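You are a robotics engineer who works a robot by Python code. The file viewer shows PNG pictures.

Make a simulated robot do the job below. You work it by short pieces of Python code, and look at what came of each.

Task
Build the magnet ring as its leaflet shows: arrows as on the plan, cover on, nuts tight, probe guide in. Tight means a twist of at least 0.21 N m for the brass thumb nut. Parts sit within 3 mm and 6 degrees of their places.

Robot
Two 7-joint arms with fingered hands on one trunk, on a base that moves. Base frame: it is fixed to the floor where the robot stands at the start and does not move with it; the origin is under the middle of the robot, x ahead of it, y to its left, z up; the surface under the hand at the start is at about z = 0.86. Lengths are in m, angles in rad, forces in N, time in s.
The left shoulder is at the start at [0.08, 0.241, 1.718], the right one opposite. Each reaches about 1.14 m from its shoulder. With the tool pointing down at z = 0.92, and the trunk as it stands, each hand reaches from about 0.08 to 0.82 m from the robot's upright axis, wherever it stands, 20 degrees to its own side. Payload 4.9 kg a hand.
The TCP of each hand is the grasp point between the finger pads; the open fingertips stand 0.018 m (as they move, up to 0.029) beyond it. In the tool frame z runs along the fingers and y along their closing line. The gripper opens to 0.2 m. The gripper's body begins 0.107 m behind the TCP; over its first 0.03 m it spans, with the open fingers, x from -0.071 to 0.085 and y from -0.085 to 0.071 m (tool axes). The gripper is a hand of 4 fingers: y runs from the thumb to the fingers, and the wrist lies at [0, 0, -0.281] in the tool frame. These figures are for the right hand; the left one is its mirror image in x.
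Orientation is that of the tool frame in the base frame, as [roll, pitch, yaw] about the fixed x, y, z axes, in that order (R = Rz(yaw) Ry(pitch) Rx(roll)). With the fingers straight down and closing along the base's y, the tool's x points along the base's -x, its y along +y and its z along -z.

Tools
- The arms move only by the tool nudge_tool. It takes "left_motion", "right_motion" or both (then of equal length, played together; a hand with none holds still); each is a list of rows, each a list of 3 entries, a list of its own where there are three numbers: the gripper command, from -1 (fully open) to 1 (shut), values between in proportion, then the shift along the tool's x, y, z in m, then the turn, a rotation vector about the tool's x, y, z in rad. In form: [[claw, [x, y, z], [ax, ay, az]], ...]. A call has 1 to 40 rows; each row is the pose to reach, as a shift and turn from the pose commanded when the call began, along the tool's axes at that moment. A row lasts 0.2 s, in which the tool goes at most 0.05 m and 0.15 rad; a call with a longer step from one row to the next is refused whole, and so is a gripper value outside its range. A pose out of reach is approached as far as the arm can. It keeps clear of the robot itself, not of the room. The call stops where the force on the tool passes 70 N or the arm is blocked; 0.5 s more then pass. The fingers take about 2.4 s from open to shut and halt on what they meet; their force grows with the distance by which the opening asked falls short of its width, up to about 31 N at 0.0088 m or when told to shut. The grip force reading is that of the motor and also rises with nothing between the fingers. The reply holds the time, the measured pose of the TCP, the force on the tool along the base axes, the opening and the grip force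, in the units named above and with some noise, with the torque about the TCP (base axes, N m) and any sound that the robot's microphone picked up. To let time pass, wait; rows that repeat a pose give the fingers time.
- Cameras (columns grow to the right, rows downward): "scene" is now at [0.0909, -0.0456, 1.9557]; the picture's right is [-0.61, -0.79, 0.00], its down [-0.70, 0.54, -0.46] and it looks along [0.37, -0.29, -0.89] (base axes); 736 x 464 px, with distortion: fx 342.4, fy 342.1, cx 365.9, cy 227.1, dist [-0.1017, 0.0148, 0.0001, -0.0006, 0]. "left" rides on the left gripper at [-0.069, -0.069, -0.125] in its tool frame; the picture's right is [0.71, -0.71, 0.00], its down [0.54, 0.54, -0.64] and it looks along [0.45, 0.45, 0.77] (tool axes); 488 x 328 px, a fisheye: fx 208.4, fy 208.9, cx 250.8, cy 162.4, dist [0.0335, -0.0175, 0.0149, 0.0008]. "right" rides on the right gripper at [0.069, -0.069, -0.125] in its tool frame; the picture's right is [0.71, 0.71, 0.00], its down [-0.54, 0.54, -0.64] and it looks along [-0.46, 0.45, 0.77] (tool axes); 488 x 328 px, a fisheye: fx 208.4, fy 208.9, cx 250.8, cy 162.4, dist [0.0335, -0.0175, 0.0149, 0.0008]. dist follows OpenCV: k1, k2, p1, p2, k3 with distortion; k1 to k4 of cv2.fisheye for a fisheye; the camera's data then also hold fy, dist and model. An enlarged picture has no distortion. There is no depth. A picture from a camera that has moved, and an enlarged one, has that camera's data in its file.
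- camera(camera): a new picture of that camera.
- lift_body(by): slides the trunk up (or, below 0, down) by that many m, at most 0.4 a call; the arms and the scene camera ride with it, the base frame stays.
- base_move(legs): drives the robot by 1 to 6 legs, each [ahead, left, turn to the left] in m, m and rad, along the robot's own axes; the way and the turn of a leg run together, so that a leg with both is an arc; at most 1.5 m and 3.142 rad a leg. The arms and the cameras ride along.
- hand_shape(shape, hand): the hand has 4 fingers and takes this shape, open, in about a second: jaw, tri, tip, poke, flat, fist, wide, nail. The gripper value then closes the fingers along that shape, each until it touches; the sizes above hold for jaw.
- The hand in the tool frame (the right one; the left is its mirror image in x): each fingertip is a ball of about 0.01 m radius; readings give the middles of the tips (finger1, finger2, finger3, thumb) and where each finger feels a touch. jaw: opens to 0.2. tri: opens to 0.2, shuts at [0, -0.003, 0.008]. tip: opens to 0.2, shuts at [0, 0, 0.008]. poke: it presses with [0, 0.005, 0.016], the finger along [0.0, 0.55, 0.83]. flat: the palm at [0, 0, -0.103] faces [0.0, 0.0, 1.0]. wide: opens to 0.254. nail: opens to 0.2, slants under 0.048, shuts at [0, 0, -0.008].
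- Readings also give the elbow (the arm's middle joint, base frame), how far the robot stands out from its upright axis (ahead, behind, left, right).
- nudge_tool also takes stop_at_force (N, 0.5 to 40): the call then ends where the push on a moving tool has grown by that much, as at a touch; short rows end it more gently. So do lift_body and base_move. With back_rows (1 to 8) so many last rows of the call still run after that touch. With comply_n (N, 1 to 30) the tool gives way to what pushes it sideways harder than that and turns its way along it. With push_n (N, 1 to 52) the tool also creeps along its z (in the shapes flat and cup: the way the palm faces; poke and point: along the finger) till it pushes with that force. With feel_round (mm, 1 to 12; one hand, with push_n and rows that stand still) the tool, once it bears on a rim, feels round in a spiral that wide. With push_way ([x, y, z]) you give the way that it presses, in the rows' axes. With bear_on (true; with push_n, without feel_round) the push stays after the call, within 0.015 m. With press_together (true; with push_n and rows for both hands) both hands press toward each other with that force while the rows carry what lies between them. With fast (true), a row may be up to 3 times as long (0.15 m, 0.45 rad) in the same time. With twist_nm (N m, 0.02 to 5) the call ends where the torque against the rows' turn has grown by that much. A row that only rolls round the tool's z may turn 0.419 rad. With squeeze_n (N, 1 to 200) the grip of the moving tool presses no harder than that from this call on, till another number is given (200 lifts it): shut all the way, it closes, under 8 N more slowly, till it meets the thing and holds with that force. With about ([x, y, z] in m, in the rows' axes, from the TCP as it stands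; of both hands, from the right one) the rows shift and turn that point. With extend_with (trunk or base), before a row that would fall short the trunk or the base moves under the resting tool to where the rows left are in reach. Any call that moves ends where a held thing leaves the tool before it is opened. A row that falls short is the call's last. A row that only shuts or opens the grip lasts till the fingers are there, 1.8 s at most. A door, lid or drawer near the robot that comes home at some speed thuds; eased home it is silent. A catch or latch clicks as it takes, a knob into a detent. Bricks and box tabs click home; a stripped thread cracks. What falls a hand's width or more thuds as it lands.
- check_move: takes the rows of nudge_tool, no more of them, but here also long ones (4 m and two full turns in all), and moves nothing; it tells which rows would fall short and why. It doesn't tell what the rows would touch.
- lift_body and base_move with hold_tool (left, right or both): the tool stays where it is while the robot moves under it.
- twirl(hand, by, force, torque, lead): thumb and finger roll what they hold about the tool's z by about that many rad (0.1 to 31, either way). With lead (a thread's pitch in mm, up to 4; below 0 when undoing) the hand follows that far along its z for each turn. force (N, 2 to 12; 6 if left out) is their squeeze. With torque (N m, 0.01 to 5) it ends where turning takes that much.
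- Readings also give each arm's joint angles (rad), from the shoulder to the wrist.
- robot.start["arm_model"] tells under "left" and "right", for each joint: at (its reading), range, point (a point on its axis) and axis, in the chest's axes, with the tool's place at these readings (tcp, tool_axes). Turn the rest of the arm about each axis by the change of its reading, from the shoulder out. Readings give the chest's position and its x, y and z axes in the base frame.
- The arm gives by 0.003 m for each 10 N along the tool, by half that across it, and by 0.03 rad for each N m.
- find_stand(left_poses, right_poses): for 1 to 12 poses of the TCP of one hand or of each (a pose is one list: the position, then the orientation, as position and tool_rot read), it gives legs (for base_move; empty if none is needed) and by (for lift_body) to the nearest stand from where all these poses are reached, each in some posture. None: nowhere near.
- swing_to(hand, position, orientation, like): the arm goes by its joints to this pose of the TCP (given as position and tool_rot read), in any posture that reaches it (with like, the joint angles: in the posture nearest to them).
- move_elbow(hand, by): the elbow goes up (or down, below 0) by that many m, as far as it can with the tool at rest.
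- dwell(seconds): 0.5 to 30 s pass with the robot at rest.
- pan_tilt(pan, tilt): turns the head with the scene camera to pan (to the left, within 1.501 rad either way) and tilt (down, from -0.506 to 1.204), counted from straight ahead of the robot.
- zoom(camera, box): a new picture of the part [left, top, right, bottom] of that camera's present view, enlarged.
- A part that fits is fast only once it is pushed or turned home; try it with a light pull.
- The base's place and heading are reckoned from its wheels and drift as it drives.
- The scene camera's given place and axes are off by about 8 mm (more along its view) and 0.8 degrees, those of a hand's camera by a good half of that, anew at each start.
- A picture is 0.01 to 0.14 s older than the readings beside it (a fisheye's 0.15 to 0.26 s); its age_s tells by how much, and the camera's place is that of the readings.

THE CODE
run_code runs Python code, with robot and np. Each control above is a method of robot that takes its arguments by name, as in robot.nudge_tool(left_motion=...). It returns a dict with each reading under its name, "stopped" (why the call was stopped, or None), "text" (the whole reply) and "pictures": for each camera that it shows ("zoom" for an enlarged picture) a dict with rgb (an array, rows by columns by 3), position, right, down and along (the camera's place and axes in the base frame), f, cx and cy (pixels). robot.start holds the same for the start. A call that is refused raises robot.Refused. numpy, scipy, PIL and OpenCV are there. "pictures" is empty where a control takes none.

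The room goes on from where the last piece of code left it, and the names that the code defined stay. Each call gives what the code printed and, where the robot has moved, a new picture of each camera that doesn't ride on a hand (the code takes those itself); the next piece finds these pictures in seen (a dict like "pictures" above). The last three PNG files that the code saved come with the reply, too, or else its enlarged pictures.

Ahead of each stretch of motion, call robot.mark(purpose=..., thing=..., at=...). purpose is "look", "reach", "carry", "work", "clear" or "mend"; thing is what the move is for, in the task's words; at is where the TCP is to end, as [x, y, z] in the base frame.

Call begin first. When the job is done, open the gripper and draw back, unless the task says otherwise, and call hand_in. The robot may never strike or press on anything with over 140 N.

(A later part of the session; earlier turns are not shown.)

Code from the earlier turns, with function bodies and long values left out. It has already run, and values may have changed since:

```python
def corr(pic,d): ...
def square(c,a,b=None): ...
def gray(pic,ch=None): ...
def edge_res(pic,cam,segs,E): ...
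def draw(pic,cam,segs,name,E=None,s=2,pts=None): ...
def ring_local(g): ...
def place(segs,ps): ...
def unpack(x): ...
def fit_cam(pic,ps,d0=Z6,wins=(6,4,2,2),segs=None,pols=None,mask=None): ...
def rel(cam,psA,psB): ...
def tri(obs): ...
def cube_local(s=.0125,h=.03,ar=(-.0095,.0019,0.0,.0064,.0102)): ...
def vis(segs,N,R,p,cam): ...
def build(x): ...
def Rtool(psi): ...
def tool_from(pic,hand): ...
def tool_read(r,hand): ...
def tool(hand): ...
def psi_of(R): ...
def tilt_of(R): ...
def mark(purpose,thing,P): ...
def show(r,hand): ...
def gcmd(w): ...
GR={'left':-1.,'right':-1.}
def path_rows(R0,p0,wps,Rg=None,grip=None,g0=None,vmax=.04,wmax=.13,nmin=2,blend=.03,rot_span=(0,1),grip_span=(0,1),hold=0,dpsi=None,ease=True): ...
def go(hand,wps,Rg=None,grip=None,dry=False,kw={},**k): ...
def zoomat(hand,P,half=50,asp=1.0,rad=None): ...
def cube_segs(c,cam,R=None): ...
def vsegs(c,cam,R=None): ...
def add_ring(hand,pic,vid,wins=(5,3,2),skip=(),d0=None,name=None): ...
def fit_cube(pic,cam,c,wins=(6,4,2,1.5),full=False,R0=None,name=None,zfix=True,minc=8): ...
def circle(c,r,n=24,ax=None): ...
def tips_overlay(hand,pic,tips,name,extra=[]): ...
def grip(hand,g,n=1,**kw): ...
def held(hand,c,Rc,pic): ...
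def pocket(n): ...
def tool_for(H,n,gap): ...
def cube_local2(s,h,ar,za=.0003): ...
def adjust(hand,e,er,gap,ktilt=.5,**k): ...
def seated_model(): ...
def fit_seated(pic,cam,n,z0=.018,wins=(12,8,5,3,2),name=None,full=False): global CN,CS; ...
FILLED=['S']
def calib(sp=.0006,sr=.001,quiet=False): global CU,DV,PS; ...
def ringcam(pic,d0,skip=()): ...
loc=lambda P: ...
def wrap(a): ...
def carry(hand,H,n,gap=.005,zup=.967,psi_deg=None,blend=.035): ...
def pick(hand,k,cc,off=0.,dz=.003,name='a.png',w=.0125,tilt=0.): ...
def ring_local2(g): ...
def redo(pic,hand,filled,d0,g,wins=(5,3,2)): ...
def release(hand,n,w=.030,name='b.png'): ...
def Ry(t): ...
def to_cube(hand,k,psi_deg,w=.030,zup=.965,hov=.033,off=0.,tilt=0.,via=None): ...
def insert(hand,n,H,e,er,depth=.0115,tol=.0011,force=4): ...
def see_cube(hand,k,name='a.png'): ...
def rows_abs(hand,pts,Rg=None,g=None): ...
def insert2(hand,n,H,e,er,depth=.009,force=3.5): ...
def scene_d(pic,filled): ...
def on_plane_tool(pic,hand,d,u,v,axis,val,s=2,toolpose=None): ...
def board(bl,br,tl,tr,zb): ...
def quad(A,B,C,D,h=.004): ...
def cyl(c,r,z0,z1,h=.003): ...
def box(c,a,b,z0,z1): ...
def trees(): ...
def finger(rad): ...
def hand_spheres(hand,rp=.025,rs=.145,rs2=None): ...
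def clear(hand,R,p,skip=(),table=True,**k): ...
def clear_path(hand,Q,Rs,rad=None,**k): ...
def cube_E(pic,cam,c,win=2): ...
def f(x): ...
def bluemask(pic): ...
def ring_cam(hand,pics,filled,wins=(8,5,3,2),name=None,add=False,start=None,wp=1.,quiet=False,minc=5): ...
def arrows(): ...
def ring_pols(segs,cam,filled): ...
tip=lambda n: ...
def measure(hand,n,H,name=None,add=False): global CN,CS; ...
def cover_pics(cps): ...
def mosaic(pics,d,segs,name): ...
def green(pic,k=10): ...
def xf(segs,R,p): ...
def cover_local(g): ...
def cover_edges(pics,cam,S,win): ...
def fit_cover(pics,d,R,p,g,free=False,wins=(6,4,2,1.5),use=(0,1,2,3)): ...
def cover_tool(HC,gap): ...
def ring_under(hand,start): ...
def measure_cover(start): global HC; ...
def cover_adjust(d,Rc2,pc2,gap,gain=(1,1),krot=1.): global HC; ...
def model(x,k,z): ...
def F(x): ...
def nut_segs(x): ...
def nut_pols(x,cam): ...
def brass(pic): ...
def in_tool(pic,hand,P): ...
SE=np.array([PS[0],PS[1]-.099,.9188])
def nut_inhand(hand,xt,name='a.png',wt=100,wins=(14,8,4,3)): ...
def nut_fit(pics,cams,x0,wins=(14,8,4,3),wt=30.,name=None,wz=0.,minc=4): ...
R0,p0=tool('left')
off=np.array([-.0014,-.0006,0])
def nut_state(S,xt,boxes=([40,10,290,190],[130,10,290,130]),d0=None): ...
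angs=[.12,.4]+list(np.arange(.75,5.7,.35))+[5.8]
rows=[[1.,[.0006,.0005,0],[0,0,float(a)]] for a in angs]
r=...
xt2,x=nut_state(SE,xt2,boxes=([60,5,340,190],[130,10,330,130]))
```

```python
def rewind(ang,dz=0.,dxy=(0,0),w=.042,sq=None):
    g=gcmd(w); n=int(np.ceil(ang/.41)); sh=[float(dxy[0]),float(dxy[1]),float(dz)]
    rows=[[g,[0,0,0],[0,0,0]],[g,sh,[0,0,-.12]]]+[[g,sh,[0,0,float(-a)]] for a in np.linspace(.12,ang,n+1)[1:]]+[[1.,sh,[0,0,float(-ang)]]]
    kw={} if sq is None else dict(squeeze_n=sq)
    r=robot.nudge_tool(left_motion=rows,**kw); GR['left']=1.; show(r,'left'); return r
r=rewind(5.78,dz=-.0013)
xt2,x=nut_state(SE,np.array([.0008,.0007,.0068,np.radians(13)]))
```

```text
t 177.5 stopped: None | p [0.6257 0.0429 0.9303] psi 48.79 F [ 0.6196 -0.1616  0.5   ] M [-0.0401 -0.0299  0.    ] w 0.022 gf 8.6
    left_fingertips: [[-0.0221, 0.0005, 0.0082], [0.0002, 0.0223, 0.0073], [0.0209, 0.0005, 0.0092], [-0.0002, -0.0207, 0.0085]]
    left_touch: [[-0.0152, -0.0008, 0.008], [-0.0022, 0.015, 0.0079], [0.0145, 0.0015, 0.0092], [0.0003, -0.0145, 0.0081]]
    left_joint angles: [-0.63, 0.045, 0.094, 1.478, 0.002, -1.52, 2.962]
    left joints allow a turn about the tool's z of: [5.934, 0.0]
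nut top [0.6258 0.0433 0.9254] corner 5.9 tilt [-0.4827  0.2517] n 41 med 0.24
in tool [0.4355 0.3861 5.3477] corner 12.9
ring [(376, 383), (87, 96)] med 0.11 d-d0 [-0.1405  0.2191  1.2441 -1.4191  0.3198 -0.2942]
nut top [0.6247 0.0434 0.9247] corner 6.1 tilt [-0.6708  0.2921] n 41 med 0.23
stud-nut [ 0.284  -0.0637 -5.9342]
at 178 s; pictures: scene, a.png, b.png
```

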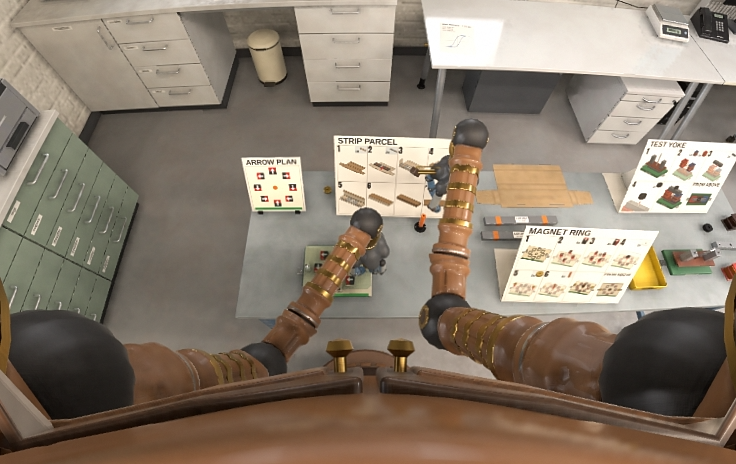

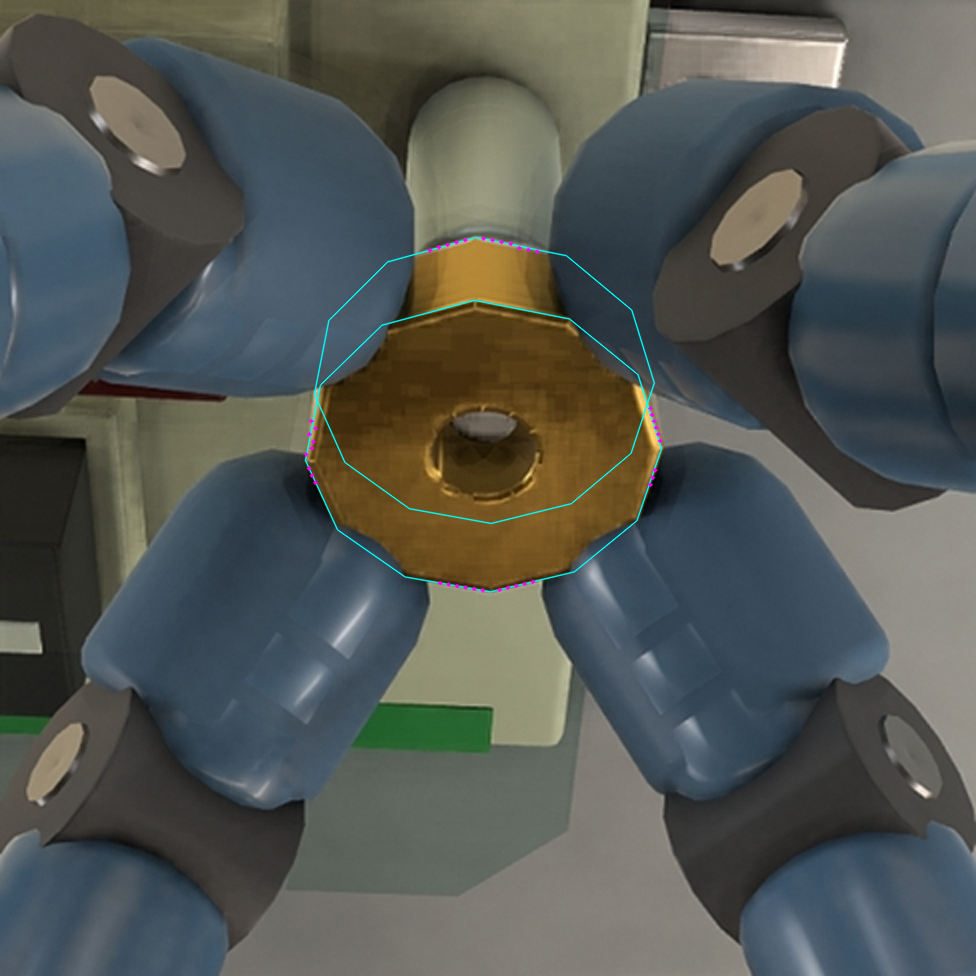

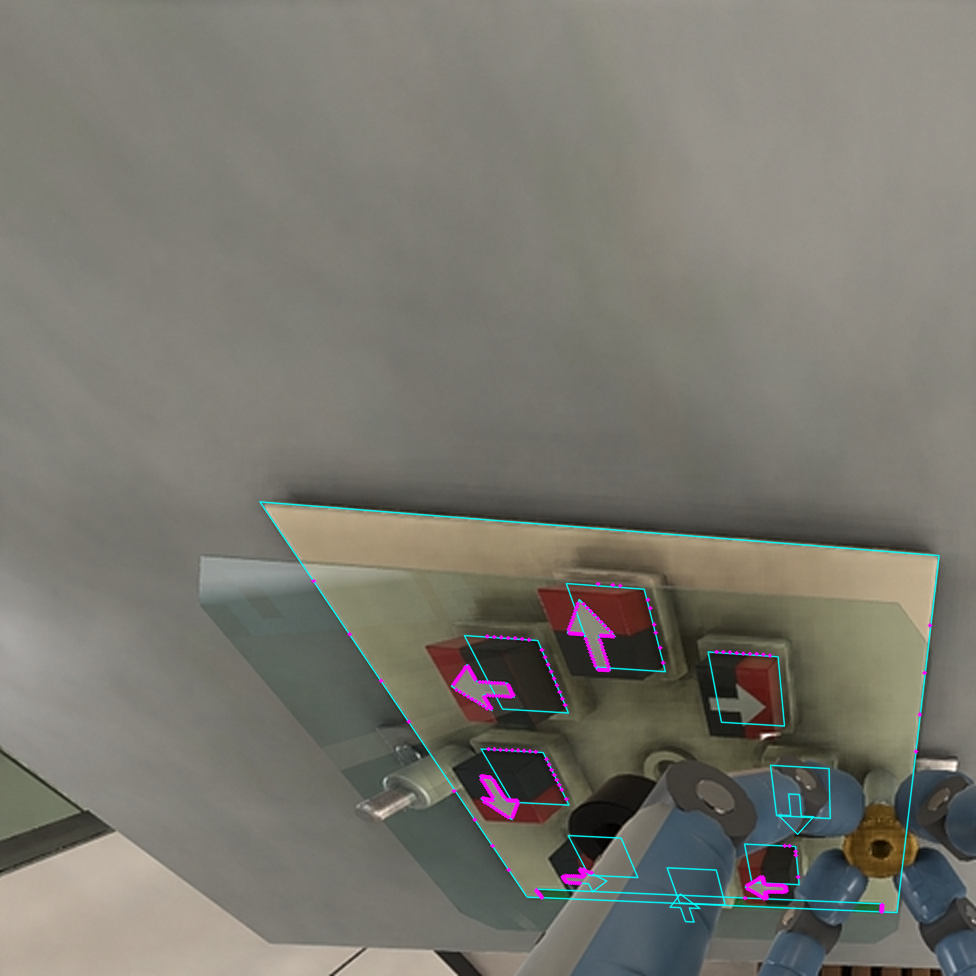

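```python
def stroke(total=5.8,step=.35,push=2.5,tw=.14,**kw):
    n=int(np.ceil((total-.3)/step)); angs=[.15]+list(np.linspace(.15,total-.15,n+1)[1:])+[total]
    r=robot.nudge_tool(left_motion=[[1.,[0,0,0],[0,0,float(a)]] for a in angs],push_n=push,twist_nm=tw,**kw); show(r,'left'); return r
r=stroke()
xt2,x=nut_state(SE,xt2,boxes=([60,5,340,190],[130,10,330,130]))
```

```text
t 182.8 stopped: None | p [0.6273 0.0426 0.9287] psi 76.70 F [-1.0178  0.8625  2.7   ] M [ 0.006 -0.008  0.05 ] w 0.0214 gf 8.1
    left_fingertips: [[-0.0224, 0.0001, 0.0084], [-0.0006, 0.0211, 0.0082], [0.0209, 0.0005, 0.0092], [0.0002, -0.0213, 0.0087]]
    left_touch: [[-0.0153, -0.0017, 0.0087], [-0.002, 0.0145, 0.0084], [0.0143, 0.0012, 0.0087], [0.0008, -0.0131, 0.009]]
    left_joint angles: [-0.421, 0.045, -0.129, 1.475, 0.003, -1.515, -2.819]
    left joints allow a turn about the tool's z of: [0.175, -5.76]
nut top [0.6237 0.0417 0.9221] corner 2.9 tilt [-0.201  -0.6831] n 35 med 0.34
in tool [1.0471 0.8352 6.3662] corner 13.8
ring [(431, 453), (164, 190)] med 0.26 d-d0 [ -5.7373   0.9001  -0.1737   5.3778  32.023  -34.6219]
nut top [0.6234 0.0426 0.9223] corner 5.3 tilt [-0.1724 -1.2578] n 37 med 0.43
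stud-nut [ 1.5711  0.6563 -3.5343]
at 183 s; pictures: scene, a.png, b.png
```

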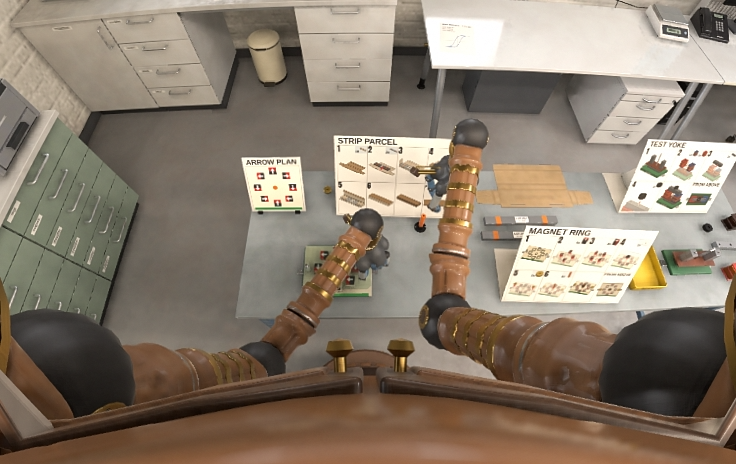

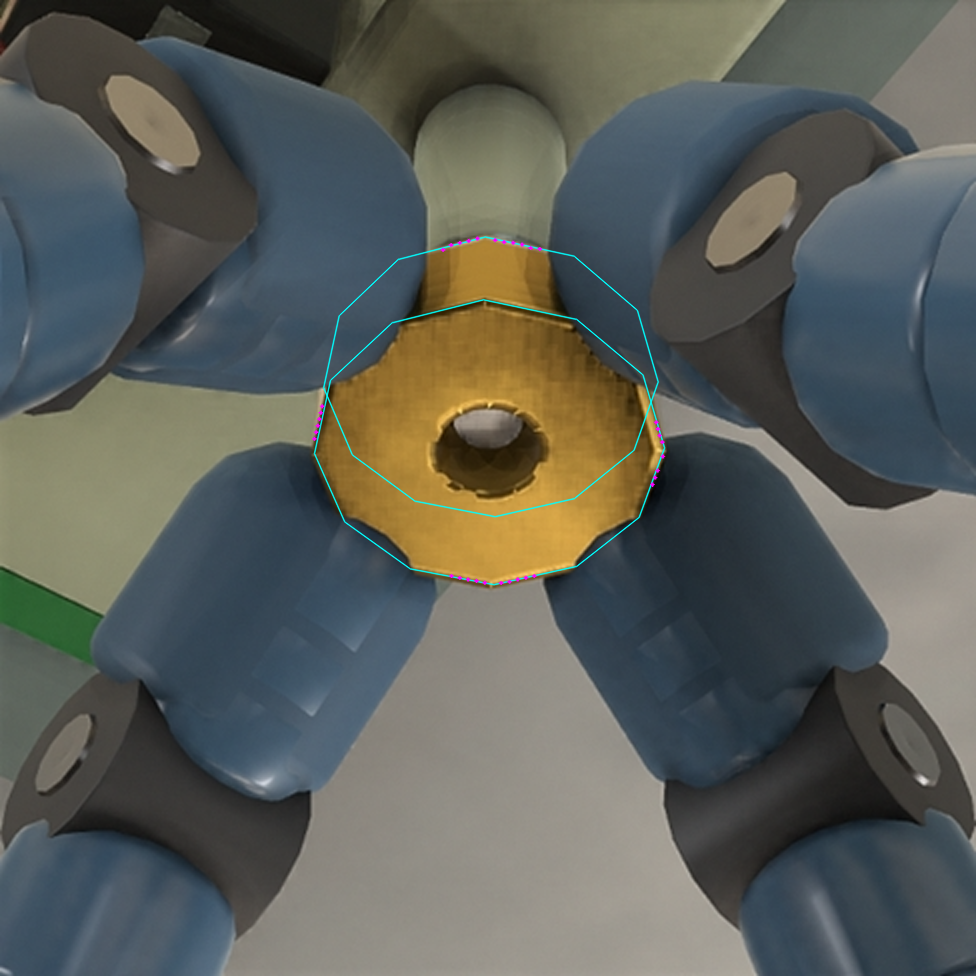

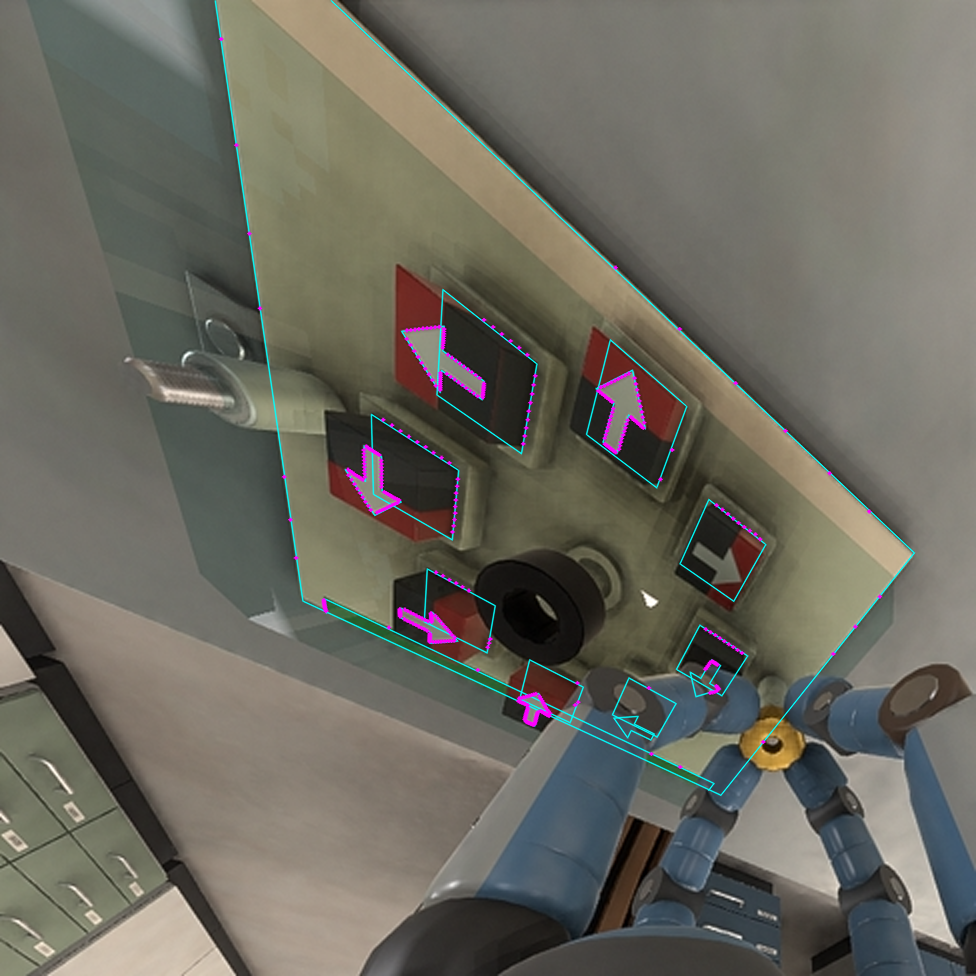

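```python
r=rewind(5.76,dz=-.0027)
xt2,x=nut_state(SE,np.array([.0006,.0005,.007,np.radians(13)]))
```

```text
t 188.9 stopped: None | p [0.6252 0.0443 0.9298] psi 46.50 F [0.1234 1.3397 0.    ] M [ 0.0159 -0.038  -0.03  ] w 0.024 gf 8.1
    left_fingertips: [[-0.0224, 0.0001, 0.0084], [-0.0006, 0.0212, 0.0076], [0.0213, 0.0002, 0.009], [0.0001, -0.0213, 0.0086]]
    left_touch: [[-0.0142, 0.0012, 0.0081], [0.0011, 0.0139, 0.0082], [0.0135, -0.0003, 0.0079], [-0.0005, -0.0139, 0.008]]
    left_joint angles: [-0.52, 0.045, -0.023, 1.478, 0.003, -1.522, 2.929]
    left joints allow a turn about the tool's z of: [5.934, 0.0]
nut top [0.6233 0.0431 0.9231] corner 2.0 tilt [-0.1015  0.4478] n 35 med 0.21
in tool [0.7296 0.5927 7.0389] corner 14.5
ring [(351, 356), (96, 106)] med 0.11 d-d0 [-0.5804 -0.9201 -0.6123 -0.9119  1.6726 -0.9124]
nut top [0.6242 0.0434 0.923 ] corner 2.0 tilt [-0.0286  0.6348] n 34 med 0.21
stud-nut [ 0.7245 -0.1524 -4.1598]
at 189 s; pictures: scene, a.png, b.png
```

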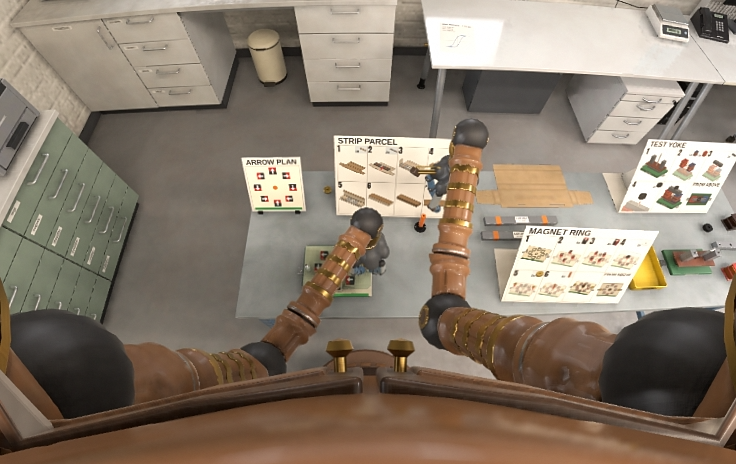

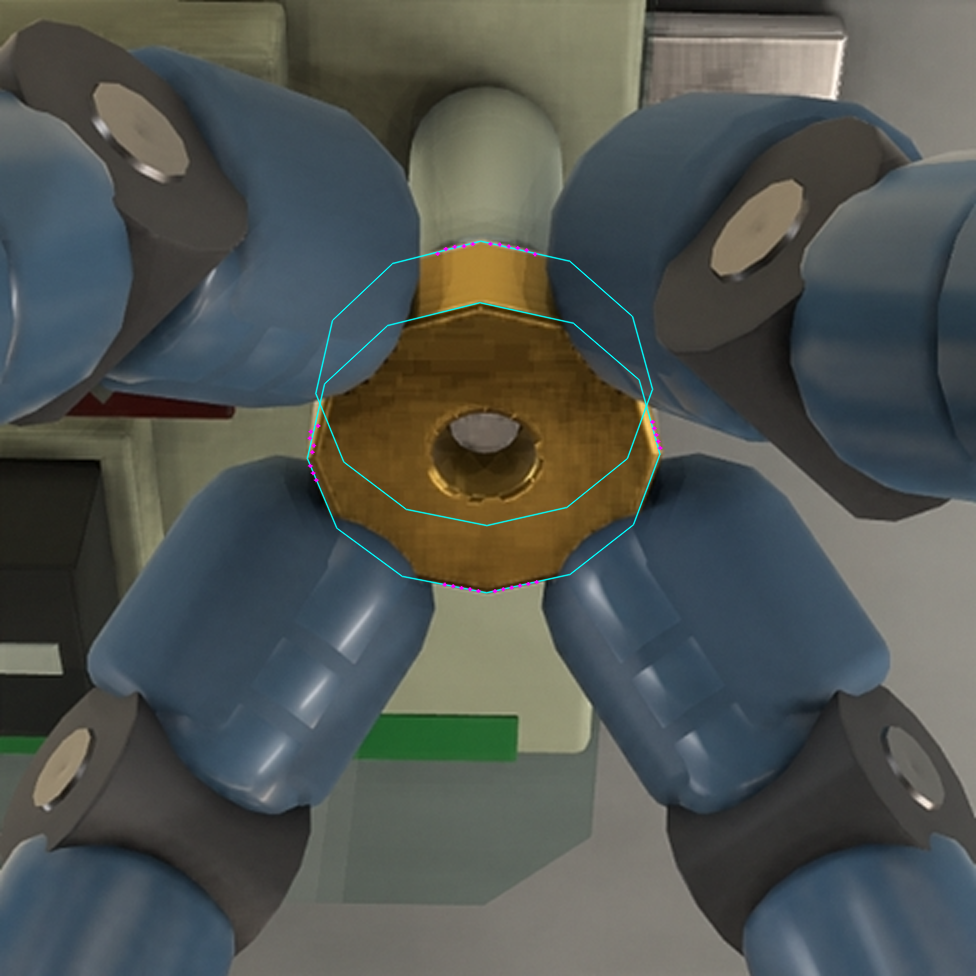

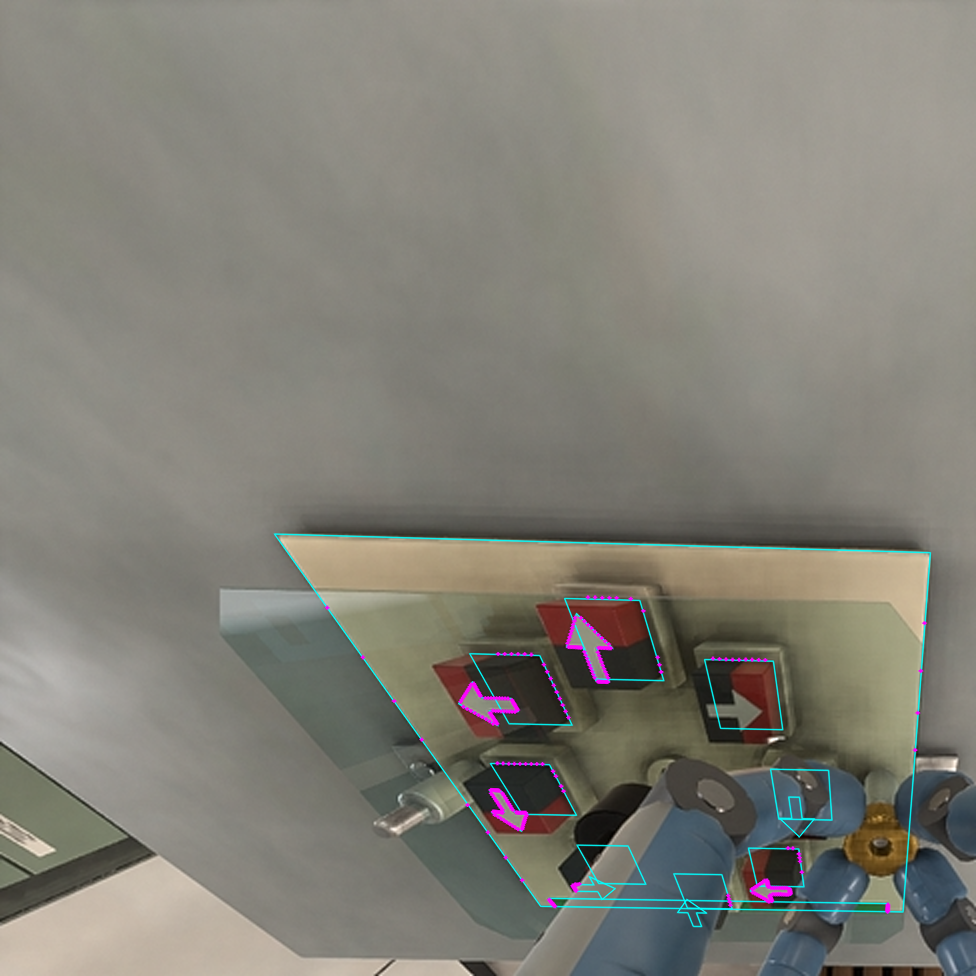

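```python
def nut_h(S,xt):
    xt2,x=nut_state(S,xt); R,p=tool('left'); c=p+R@np.array([-.069,-.069,-.125]); dr=x[:3]-c
    k=((S-c)[:2]@dr[:2])/(dr[:2]@dr[:2]); print('top over stud tip %.2f mm; in tool z %.2f'%(((c+k*dr)[2]-S[2])*1e3,(-.125+k*(xt2[2]+.125))*1e3)); return xt2,x
r=stroke()
if not r['stopped']:
    r=rewind(5.76,dz=-.0011)
    xt2,x=nut_h(SE,xt2)
```

```text
t 194.3 stopped: None | p [0.625  0.0436 0.9274] psi 74.40 F [0.6017 0.6985 1.3   ] M [0.0321 0.0239 0.01  ] w 0.024 gf 7.8
    left_fingertips: [[-0.0224, 0.0001, 0.0084], [-0.0006, 0.0212, 0.0076], [0.0213, 0.0002, 0.009], [0.0001, -0.0213, 0.0086]]
    left_touch: [[-0.0138, 0.0001, 0.0083], [0.0002, 0.0141, 0.0077], [0.0144, -0.0011, 0.0074], [-0.001, -0.0142, 0.0081]]
    left_joint angles: [-0.328, 0.047, -0.225, 1.473, 0.014, -1.515, -2.857]
    left joints allow a turn about the tool's z of: [0.175, -5.76]
t 200.5 stopped: None | p [0.6251 0.0443 0.9269] psi 44.32 F [-0.196   1.6005 -0.6   ] M [0.0321 0.0239 0.    ] w 0.0276 gf 8.2
    left_fingertips: [[-0.0224, 0.0001, 0.0084], [0.0001, 0.0213, 0.008], [0.0214, -0.0001, 0.0077], [-0.0003, -0.0238, 0.0074]]
    left_touch: [[-0.0152, -0.0009, 0.0072], [0.0012, 0.0146, 0.008], [0.0146, -0.0008, 0.0087], [-0.0013, -0.0152, 0.0063]]
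    left_joint angles: [-0.454, 0.042, -0.094, 1.477, 0.003, -1.511, 2.897]
    left joints allow a turn about the tool's z of: [5.934, 0.0]
nut top [0.6242 0.0432 0.922 ] corner 1.8 tilt [-0.1637 -0.2637] n 40 med 0.14
in tool [1.2368 0.4655 5.919 ] corner 12.5
ring [(317, 320), (96, 98)] med 0.11 d-d0 [-0.3333 -0.089   0.1511 -0.8139  0.5558 -0.7641]
nut top [0.6241 0.0434 0.9219] corner 1.5 tilt [-0.1209 -0.2436] n 39 med 0.10
stud-nut [ 0.8238 -0.1452 -3.1167]
top over stud tip 4.22 mm; in tool z 4.82
at 201 s; pictures: scene, a.png, b.png
```

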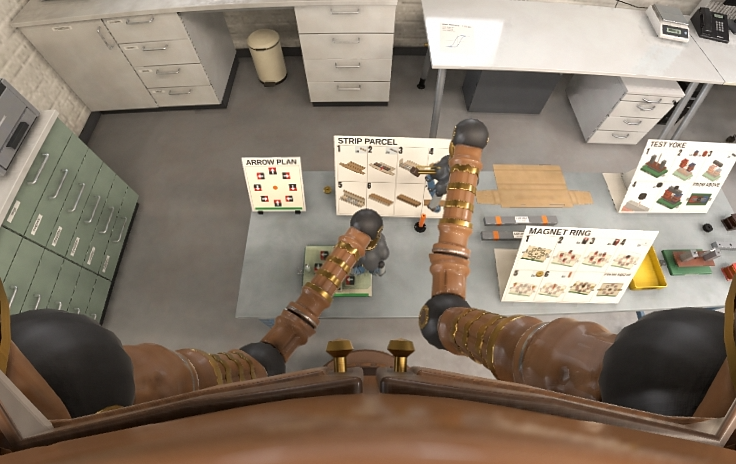

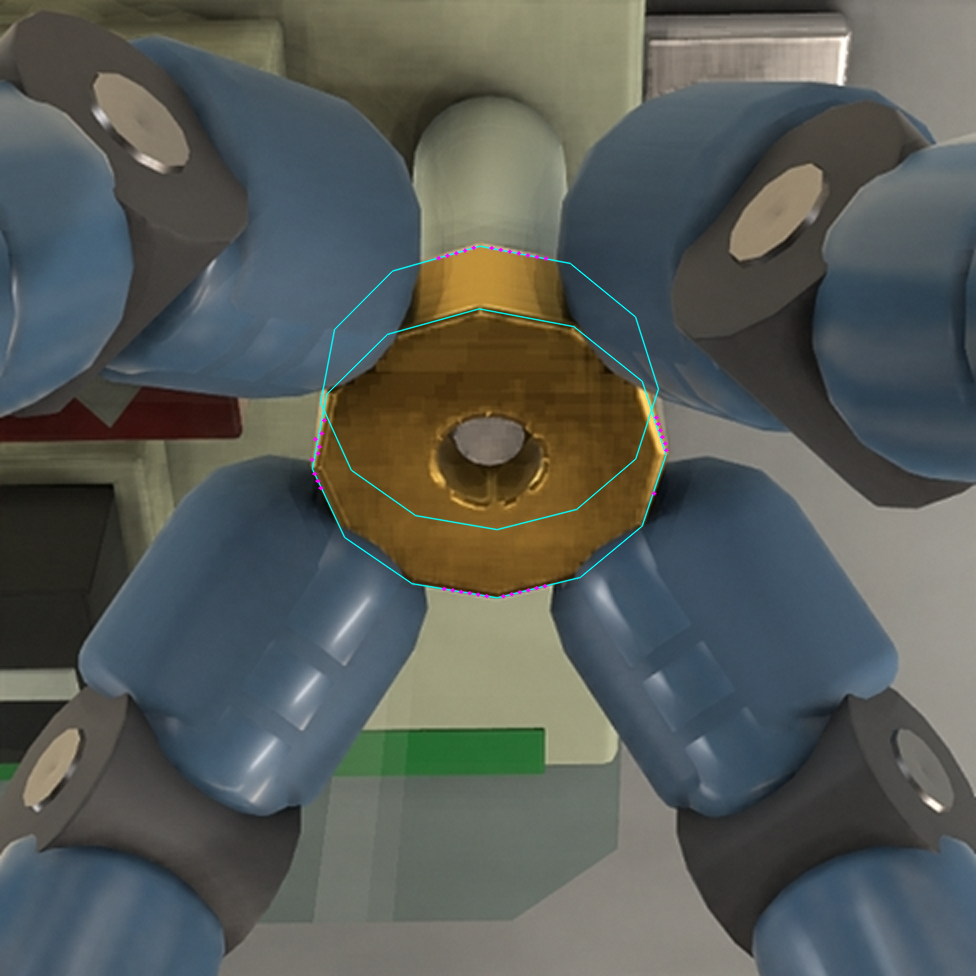

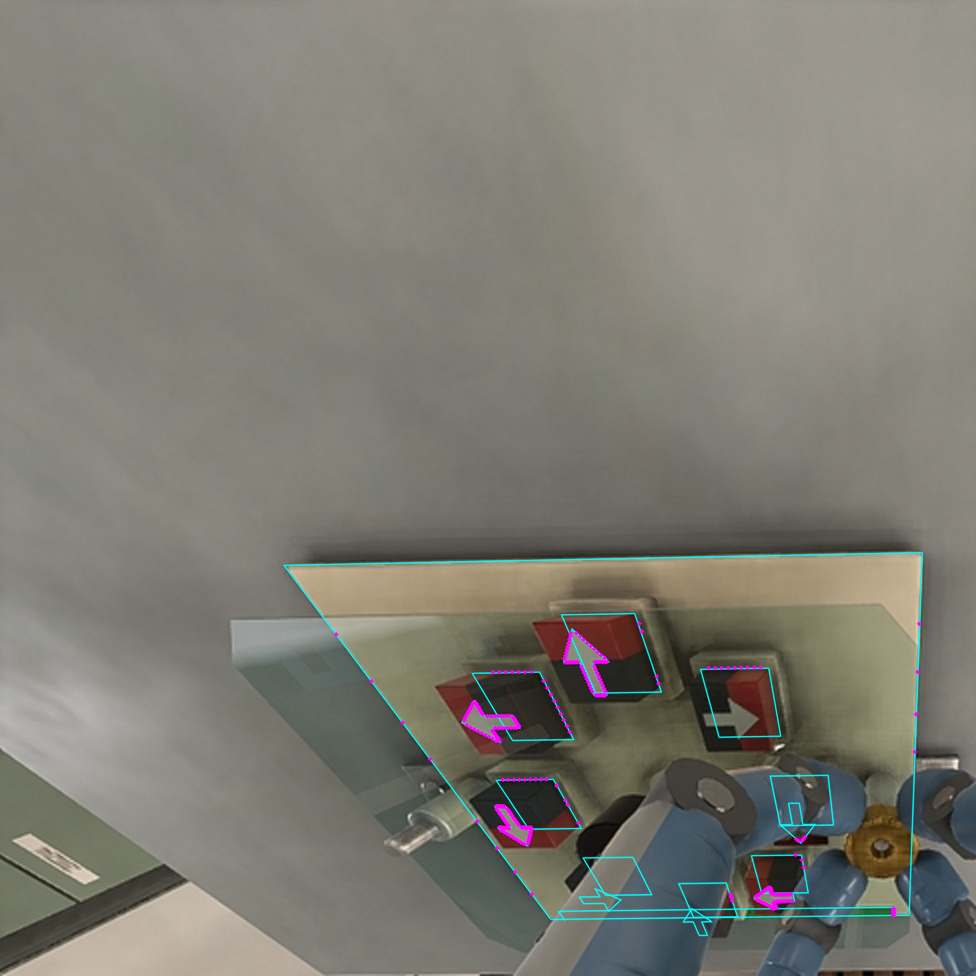

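```python
r=stroke(push=2)
if not r['stopped']:
    r=rewind(5.82,dz=-.0033)
    xt2,x=nut_h(SE,xt2)
```

```text
t 205.8 stopped: None | p [0.6249 0.0436 0.9258] psi 72.11 F [-1.0394  0.2226  2.    ] M [0.038  0.0159 0.02  ] w 0.0274 gf 7.9
    left_fingertips: [[-0.0224, 0.0001, 0.0084], [0.0004, 0.021, 0.008], [0.0204, -0.001, 0.0083], [-0.0008, -0.0219, 0.0067]]
    left_touch: [[-0.0159, 0.0011, 0.0078], [0.0012, 0.0137, 0.007], [0.0142, -0.002, 0.0074], [-0.0007, -0.0151, 0.007]]
    left_joint angles: [-0.278, 0.051, -0.283, 1.464, 0.012, -1.515, -2.89]
    left joints allow a turn about the tool's z of: [0.0, -5.934]
t 211.8 stopped: None | p [0.6262 0.0438 0.9291] psi 45.70 F [ 0.4198 -0.0611 -0.1   ] M [-0.0121 -0.034   0.08  ] w 0.0241 gf 5.5
    left_fingertips: [[-0.0217, 0.0005, 0.0088], [0.0003, 0.022, 0.0078], [0.0224, -0.0002, 0.0082], [-0.0004, -0.0221, 0.0079]]
    left_touch: [[-0.0155, -0.0024, 0.0085], [-0.0016, 0.0149, 0.0082], [0.015, 0.0015, 0.0079], [0.0023, -0.015, 0.0082]]
    left_joint angles: [-0.419, 0.045, -0.131, 1.475, 0.005, -1.517, 2.922]
    left joints allow a turn about the tool's z of: [5.934, 0.0]
nut top [0.6254 0.0436 0.9199] corner 9.4 tilt [0.487  0.4475] n 53 med 0.20
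in tool [1.2422 0.7091 8.8498] corner 6.2
ring [(332, 340), (97, 100)] med 0.11 d-d0 [ 0.2423  1.2301  0.9624 -0.5524  0.8153 -1.2951]
nut top [0.6238 0.0432 0.92  ] corner 9.3 tilt [0.8567 0.6241] n 52 med 0.15
stud-nut [ 1.179   0.0563 -1.2082]
top over stud tip 2.78 mm; in tool z 7.28
at 212 s; pictures: scene, a.png, b.png
```

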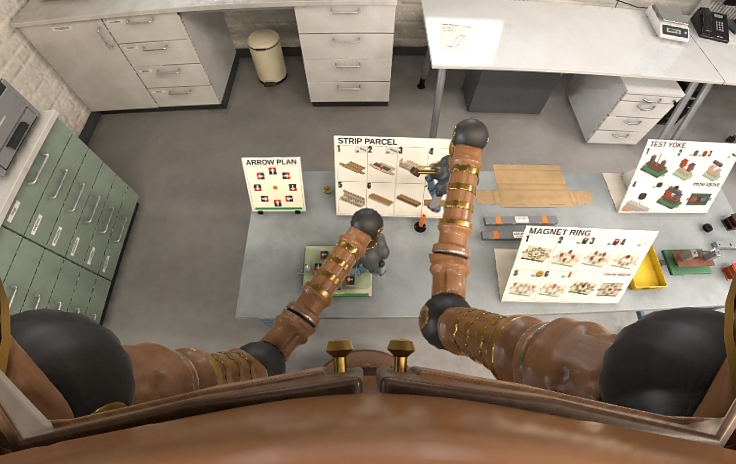

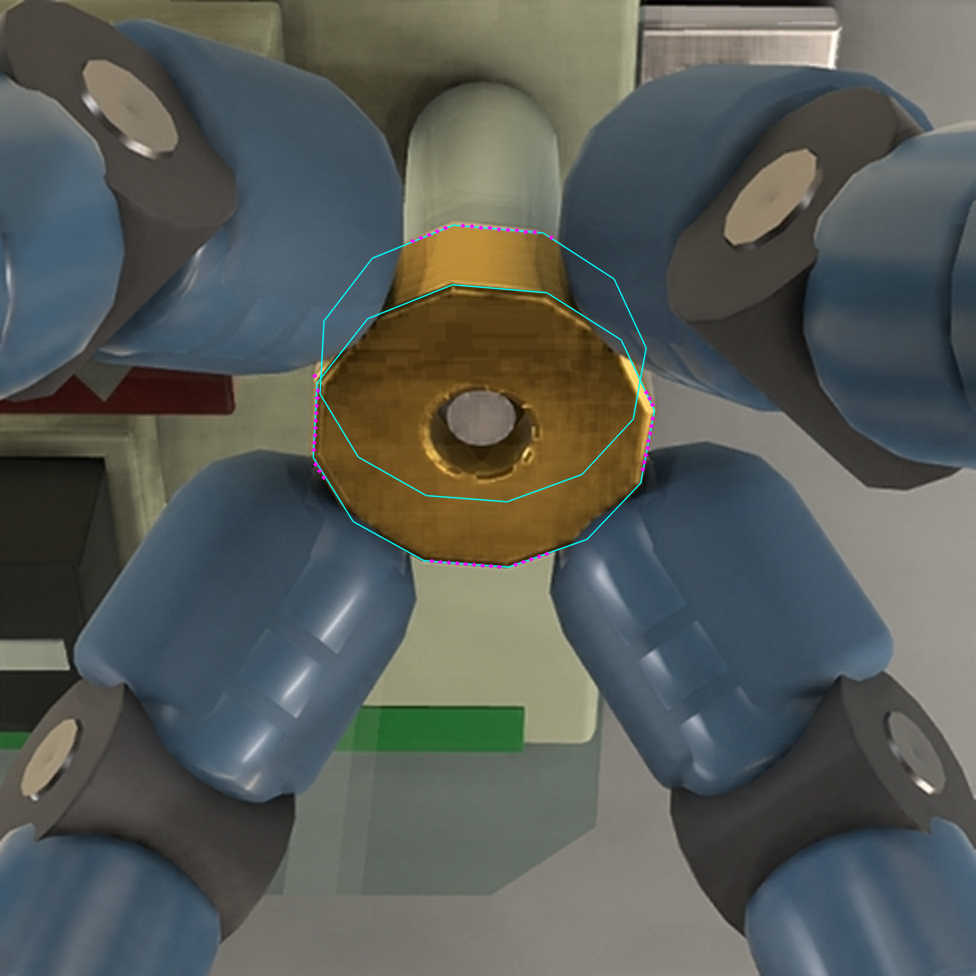

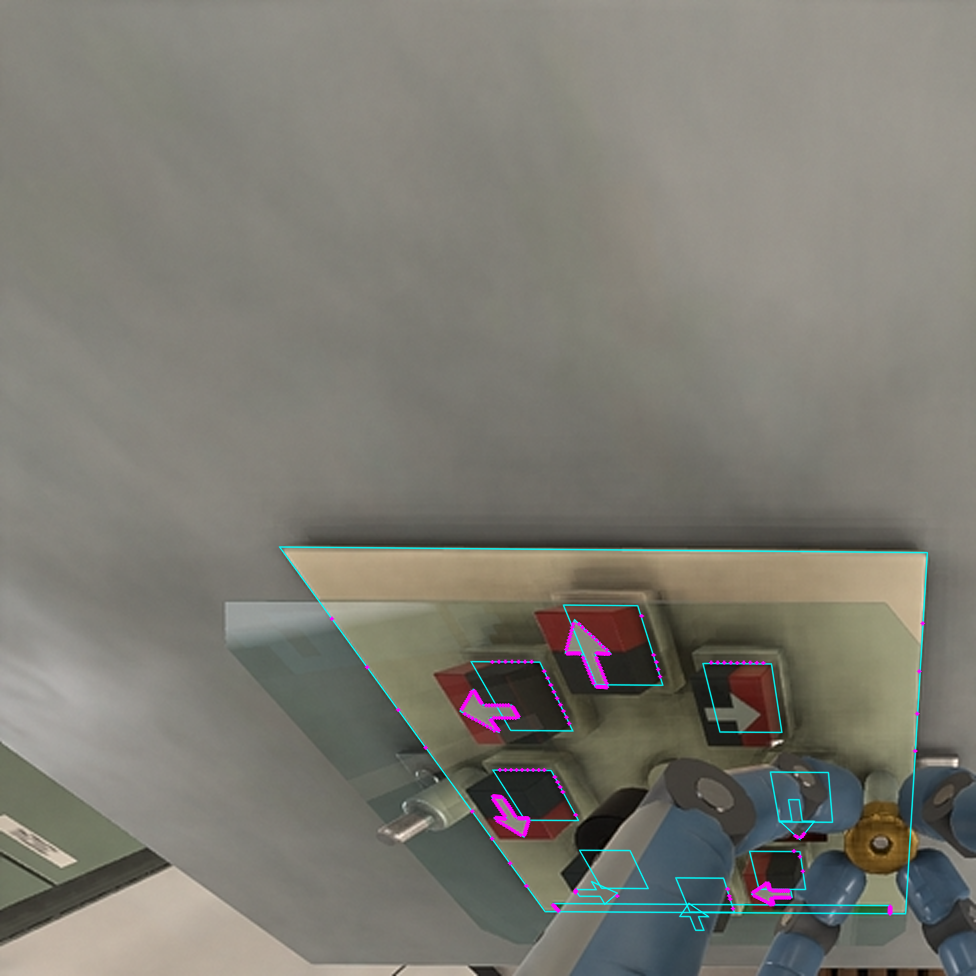

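```python
r=stroke(step=.22,push=2,tw=.12)
```

```text
t 216.3 stopped: stopped in row 20 (left hand): the torque grew by the amount asked; the commanded pose is now the measured one | p [0.626  0.0429 0.9285] psi 175.13 F [ 0.7595 -0.1819 -0.4   ] M [0.01 0.02 0.15] w 0.023 gf 8.3
    left_fingertips: [[-0.0208, -0.0001, 0.0077], [0.0015, 0.0205, 0.0089], [0.0224, -0.0002, 0.0082], [-0.0004, -0.0211, 0.0082]]
    left_touch: [[-0.0141, -0.0007, 0.0075], [0.0011, 0.013, 0.0083], [0.0136, 0.0013, 0.0083], [0.0, -0.0136, 0.008]]
    left_joint angles: [-0.3, 0.049, -0.255, 1.47, 0.014, -1.515, -1.098]
    left joints allow a turn about the tool's z of: [1.92, -4.014]
    stopped in row 20 (left hand): the torque grew by the amount asked; the commanded pose is now the measured one
at 216 s; pictures: scene
```

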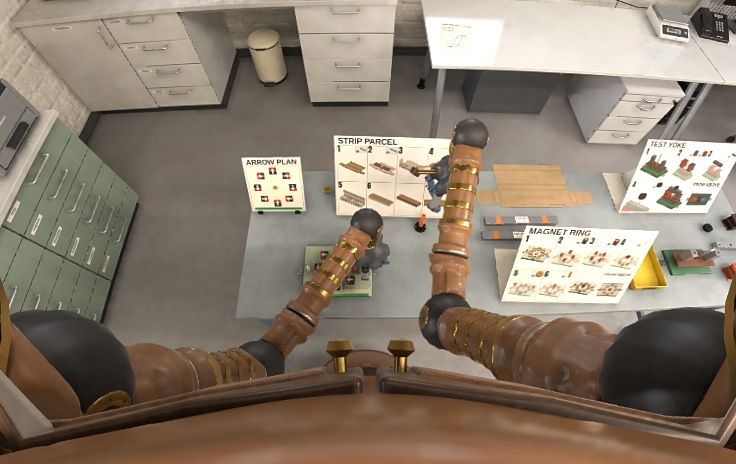

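```python
xt2,x0_,z0_=nut_inhand('left',np.array([.001,.0007,.008,np.radians(13)]),wt=60,name='b.png')
rows=[[1.,[0,0,0],[0,0,0]]]+[[1.,[0,0,0],[0,0,float(a)]] for a in np.arange(1,21)*.04]
r=robot.nudge_tool(left_motion=rows,squeeze_n=18,twist_nm=.16); show(r,'left')
xt3,x1_,z1_=nut_inhand('left',xt2,wt=60)
```

```text
nut top [0.6276 0.0426 0.9192] corner 24.0 tilt [-0.8223 -0.3513] n 29 med 0.30
in tool [2.6218 1.3771 8.4334] corner 1.1
t 217.8 stopped: stopped in row 5 (left hand): the torque grew by the amount asked; the commanded pose is now the measured one | p [0.6257 0.0432 0.928 ] psi 169.80 F [1.0228 1.1374 0.1   ] M [0.   0.   0.32] w 0.0234 gf 18.6
    left_fingertips: [[-0.0194, 0.0009, 0.0079], [0.0014, 0.0211, 0.0085], [0.0207, -0.0004, 0.0073], [-0.0003, -0.0206, 0.0075]]
    left_touch: [[-0.0135, -0.0003, 0.008], [0.0017, 0.0134, 0.0083], [0.0148, 0.0007, 0.0073], [0.001, -0.0145, 0.0077]]
    left_joint angles: [-0.297, 0.051, -0.258, 1.466, 0.016, -1.518, -1.19]
    left joints allow a turn about the tool's z of: [1.745, -4.189]
    stopped in row 5 (left hand): the torque grew by the amount asked; the commanded pose is now the measured one
nut top [0.6271 0.0438 0.9197] corner 20.4 tilt [-0.3446  0.1451] n 25 med 0.09
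in tool [2.1968 1.2932 7.3136] corner 29.5
at 218 s; pictures: scene, b.png, a.png
```

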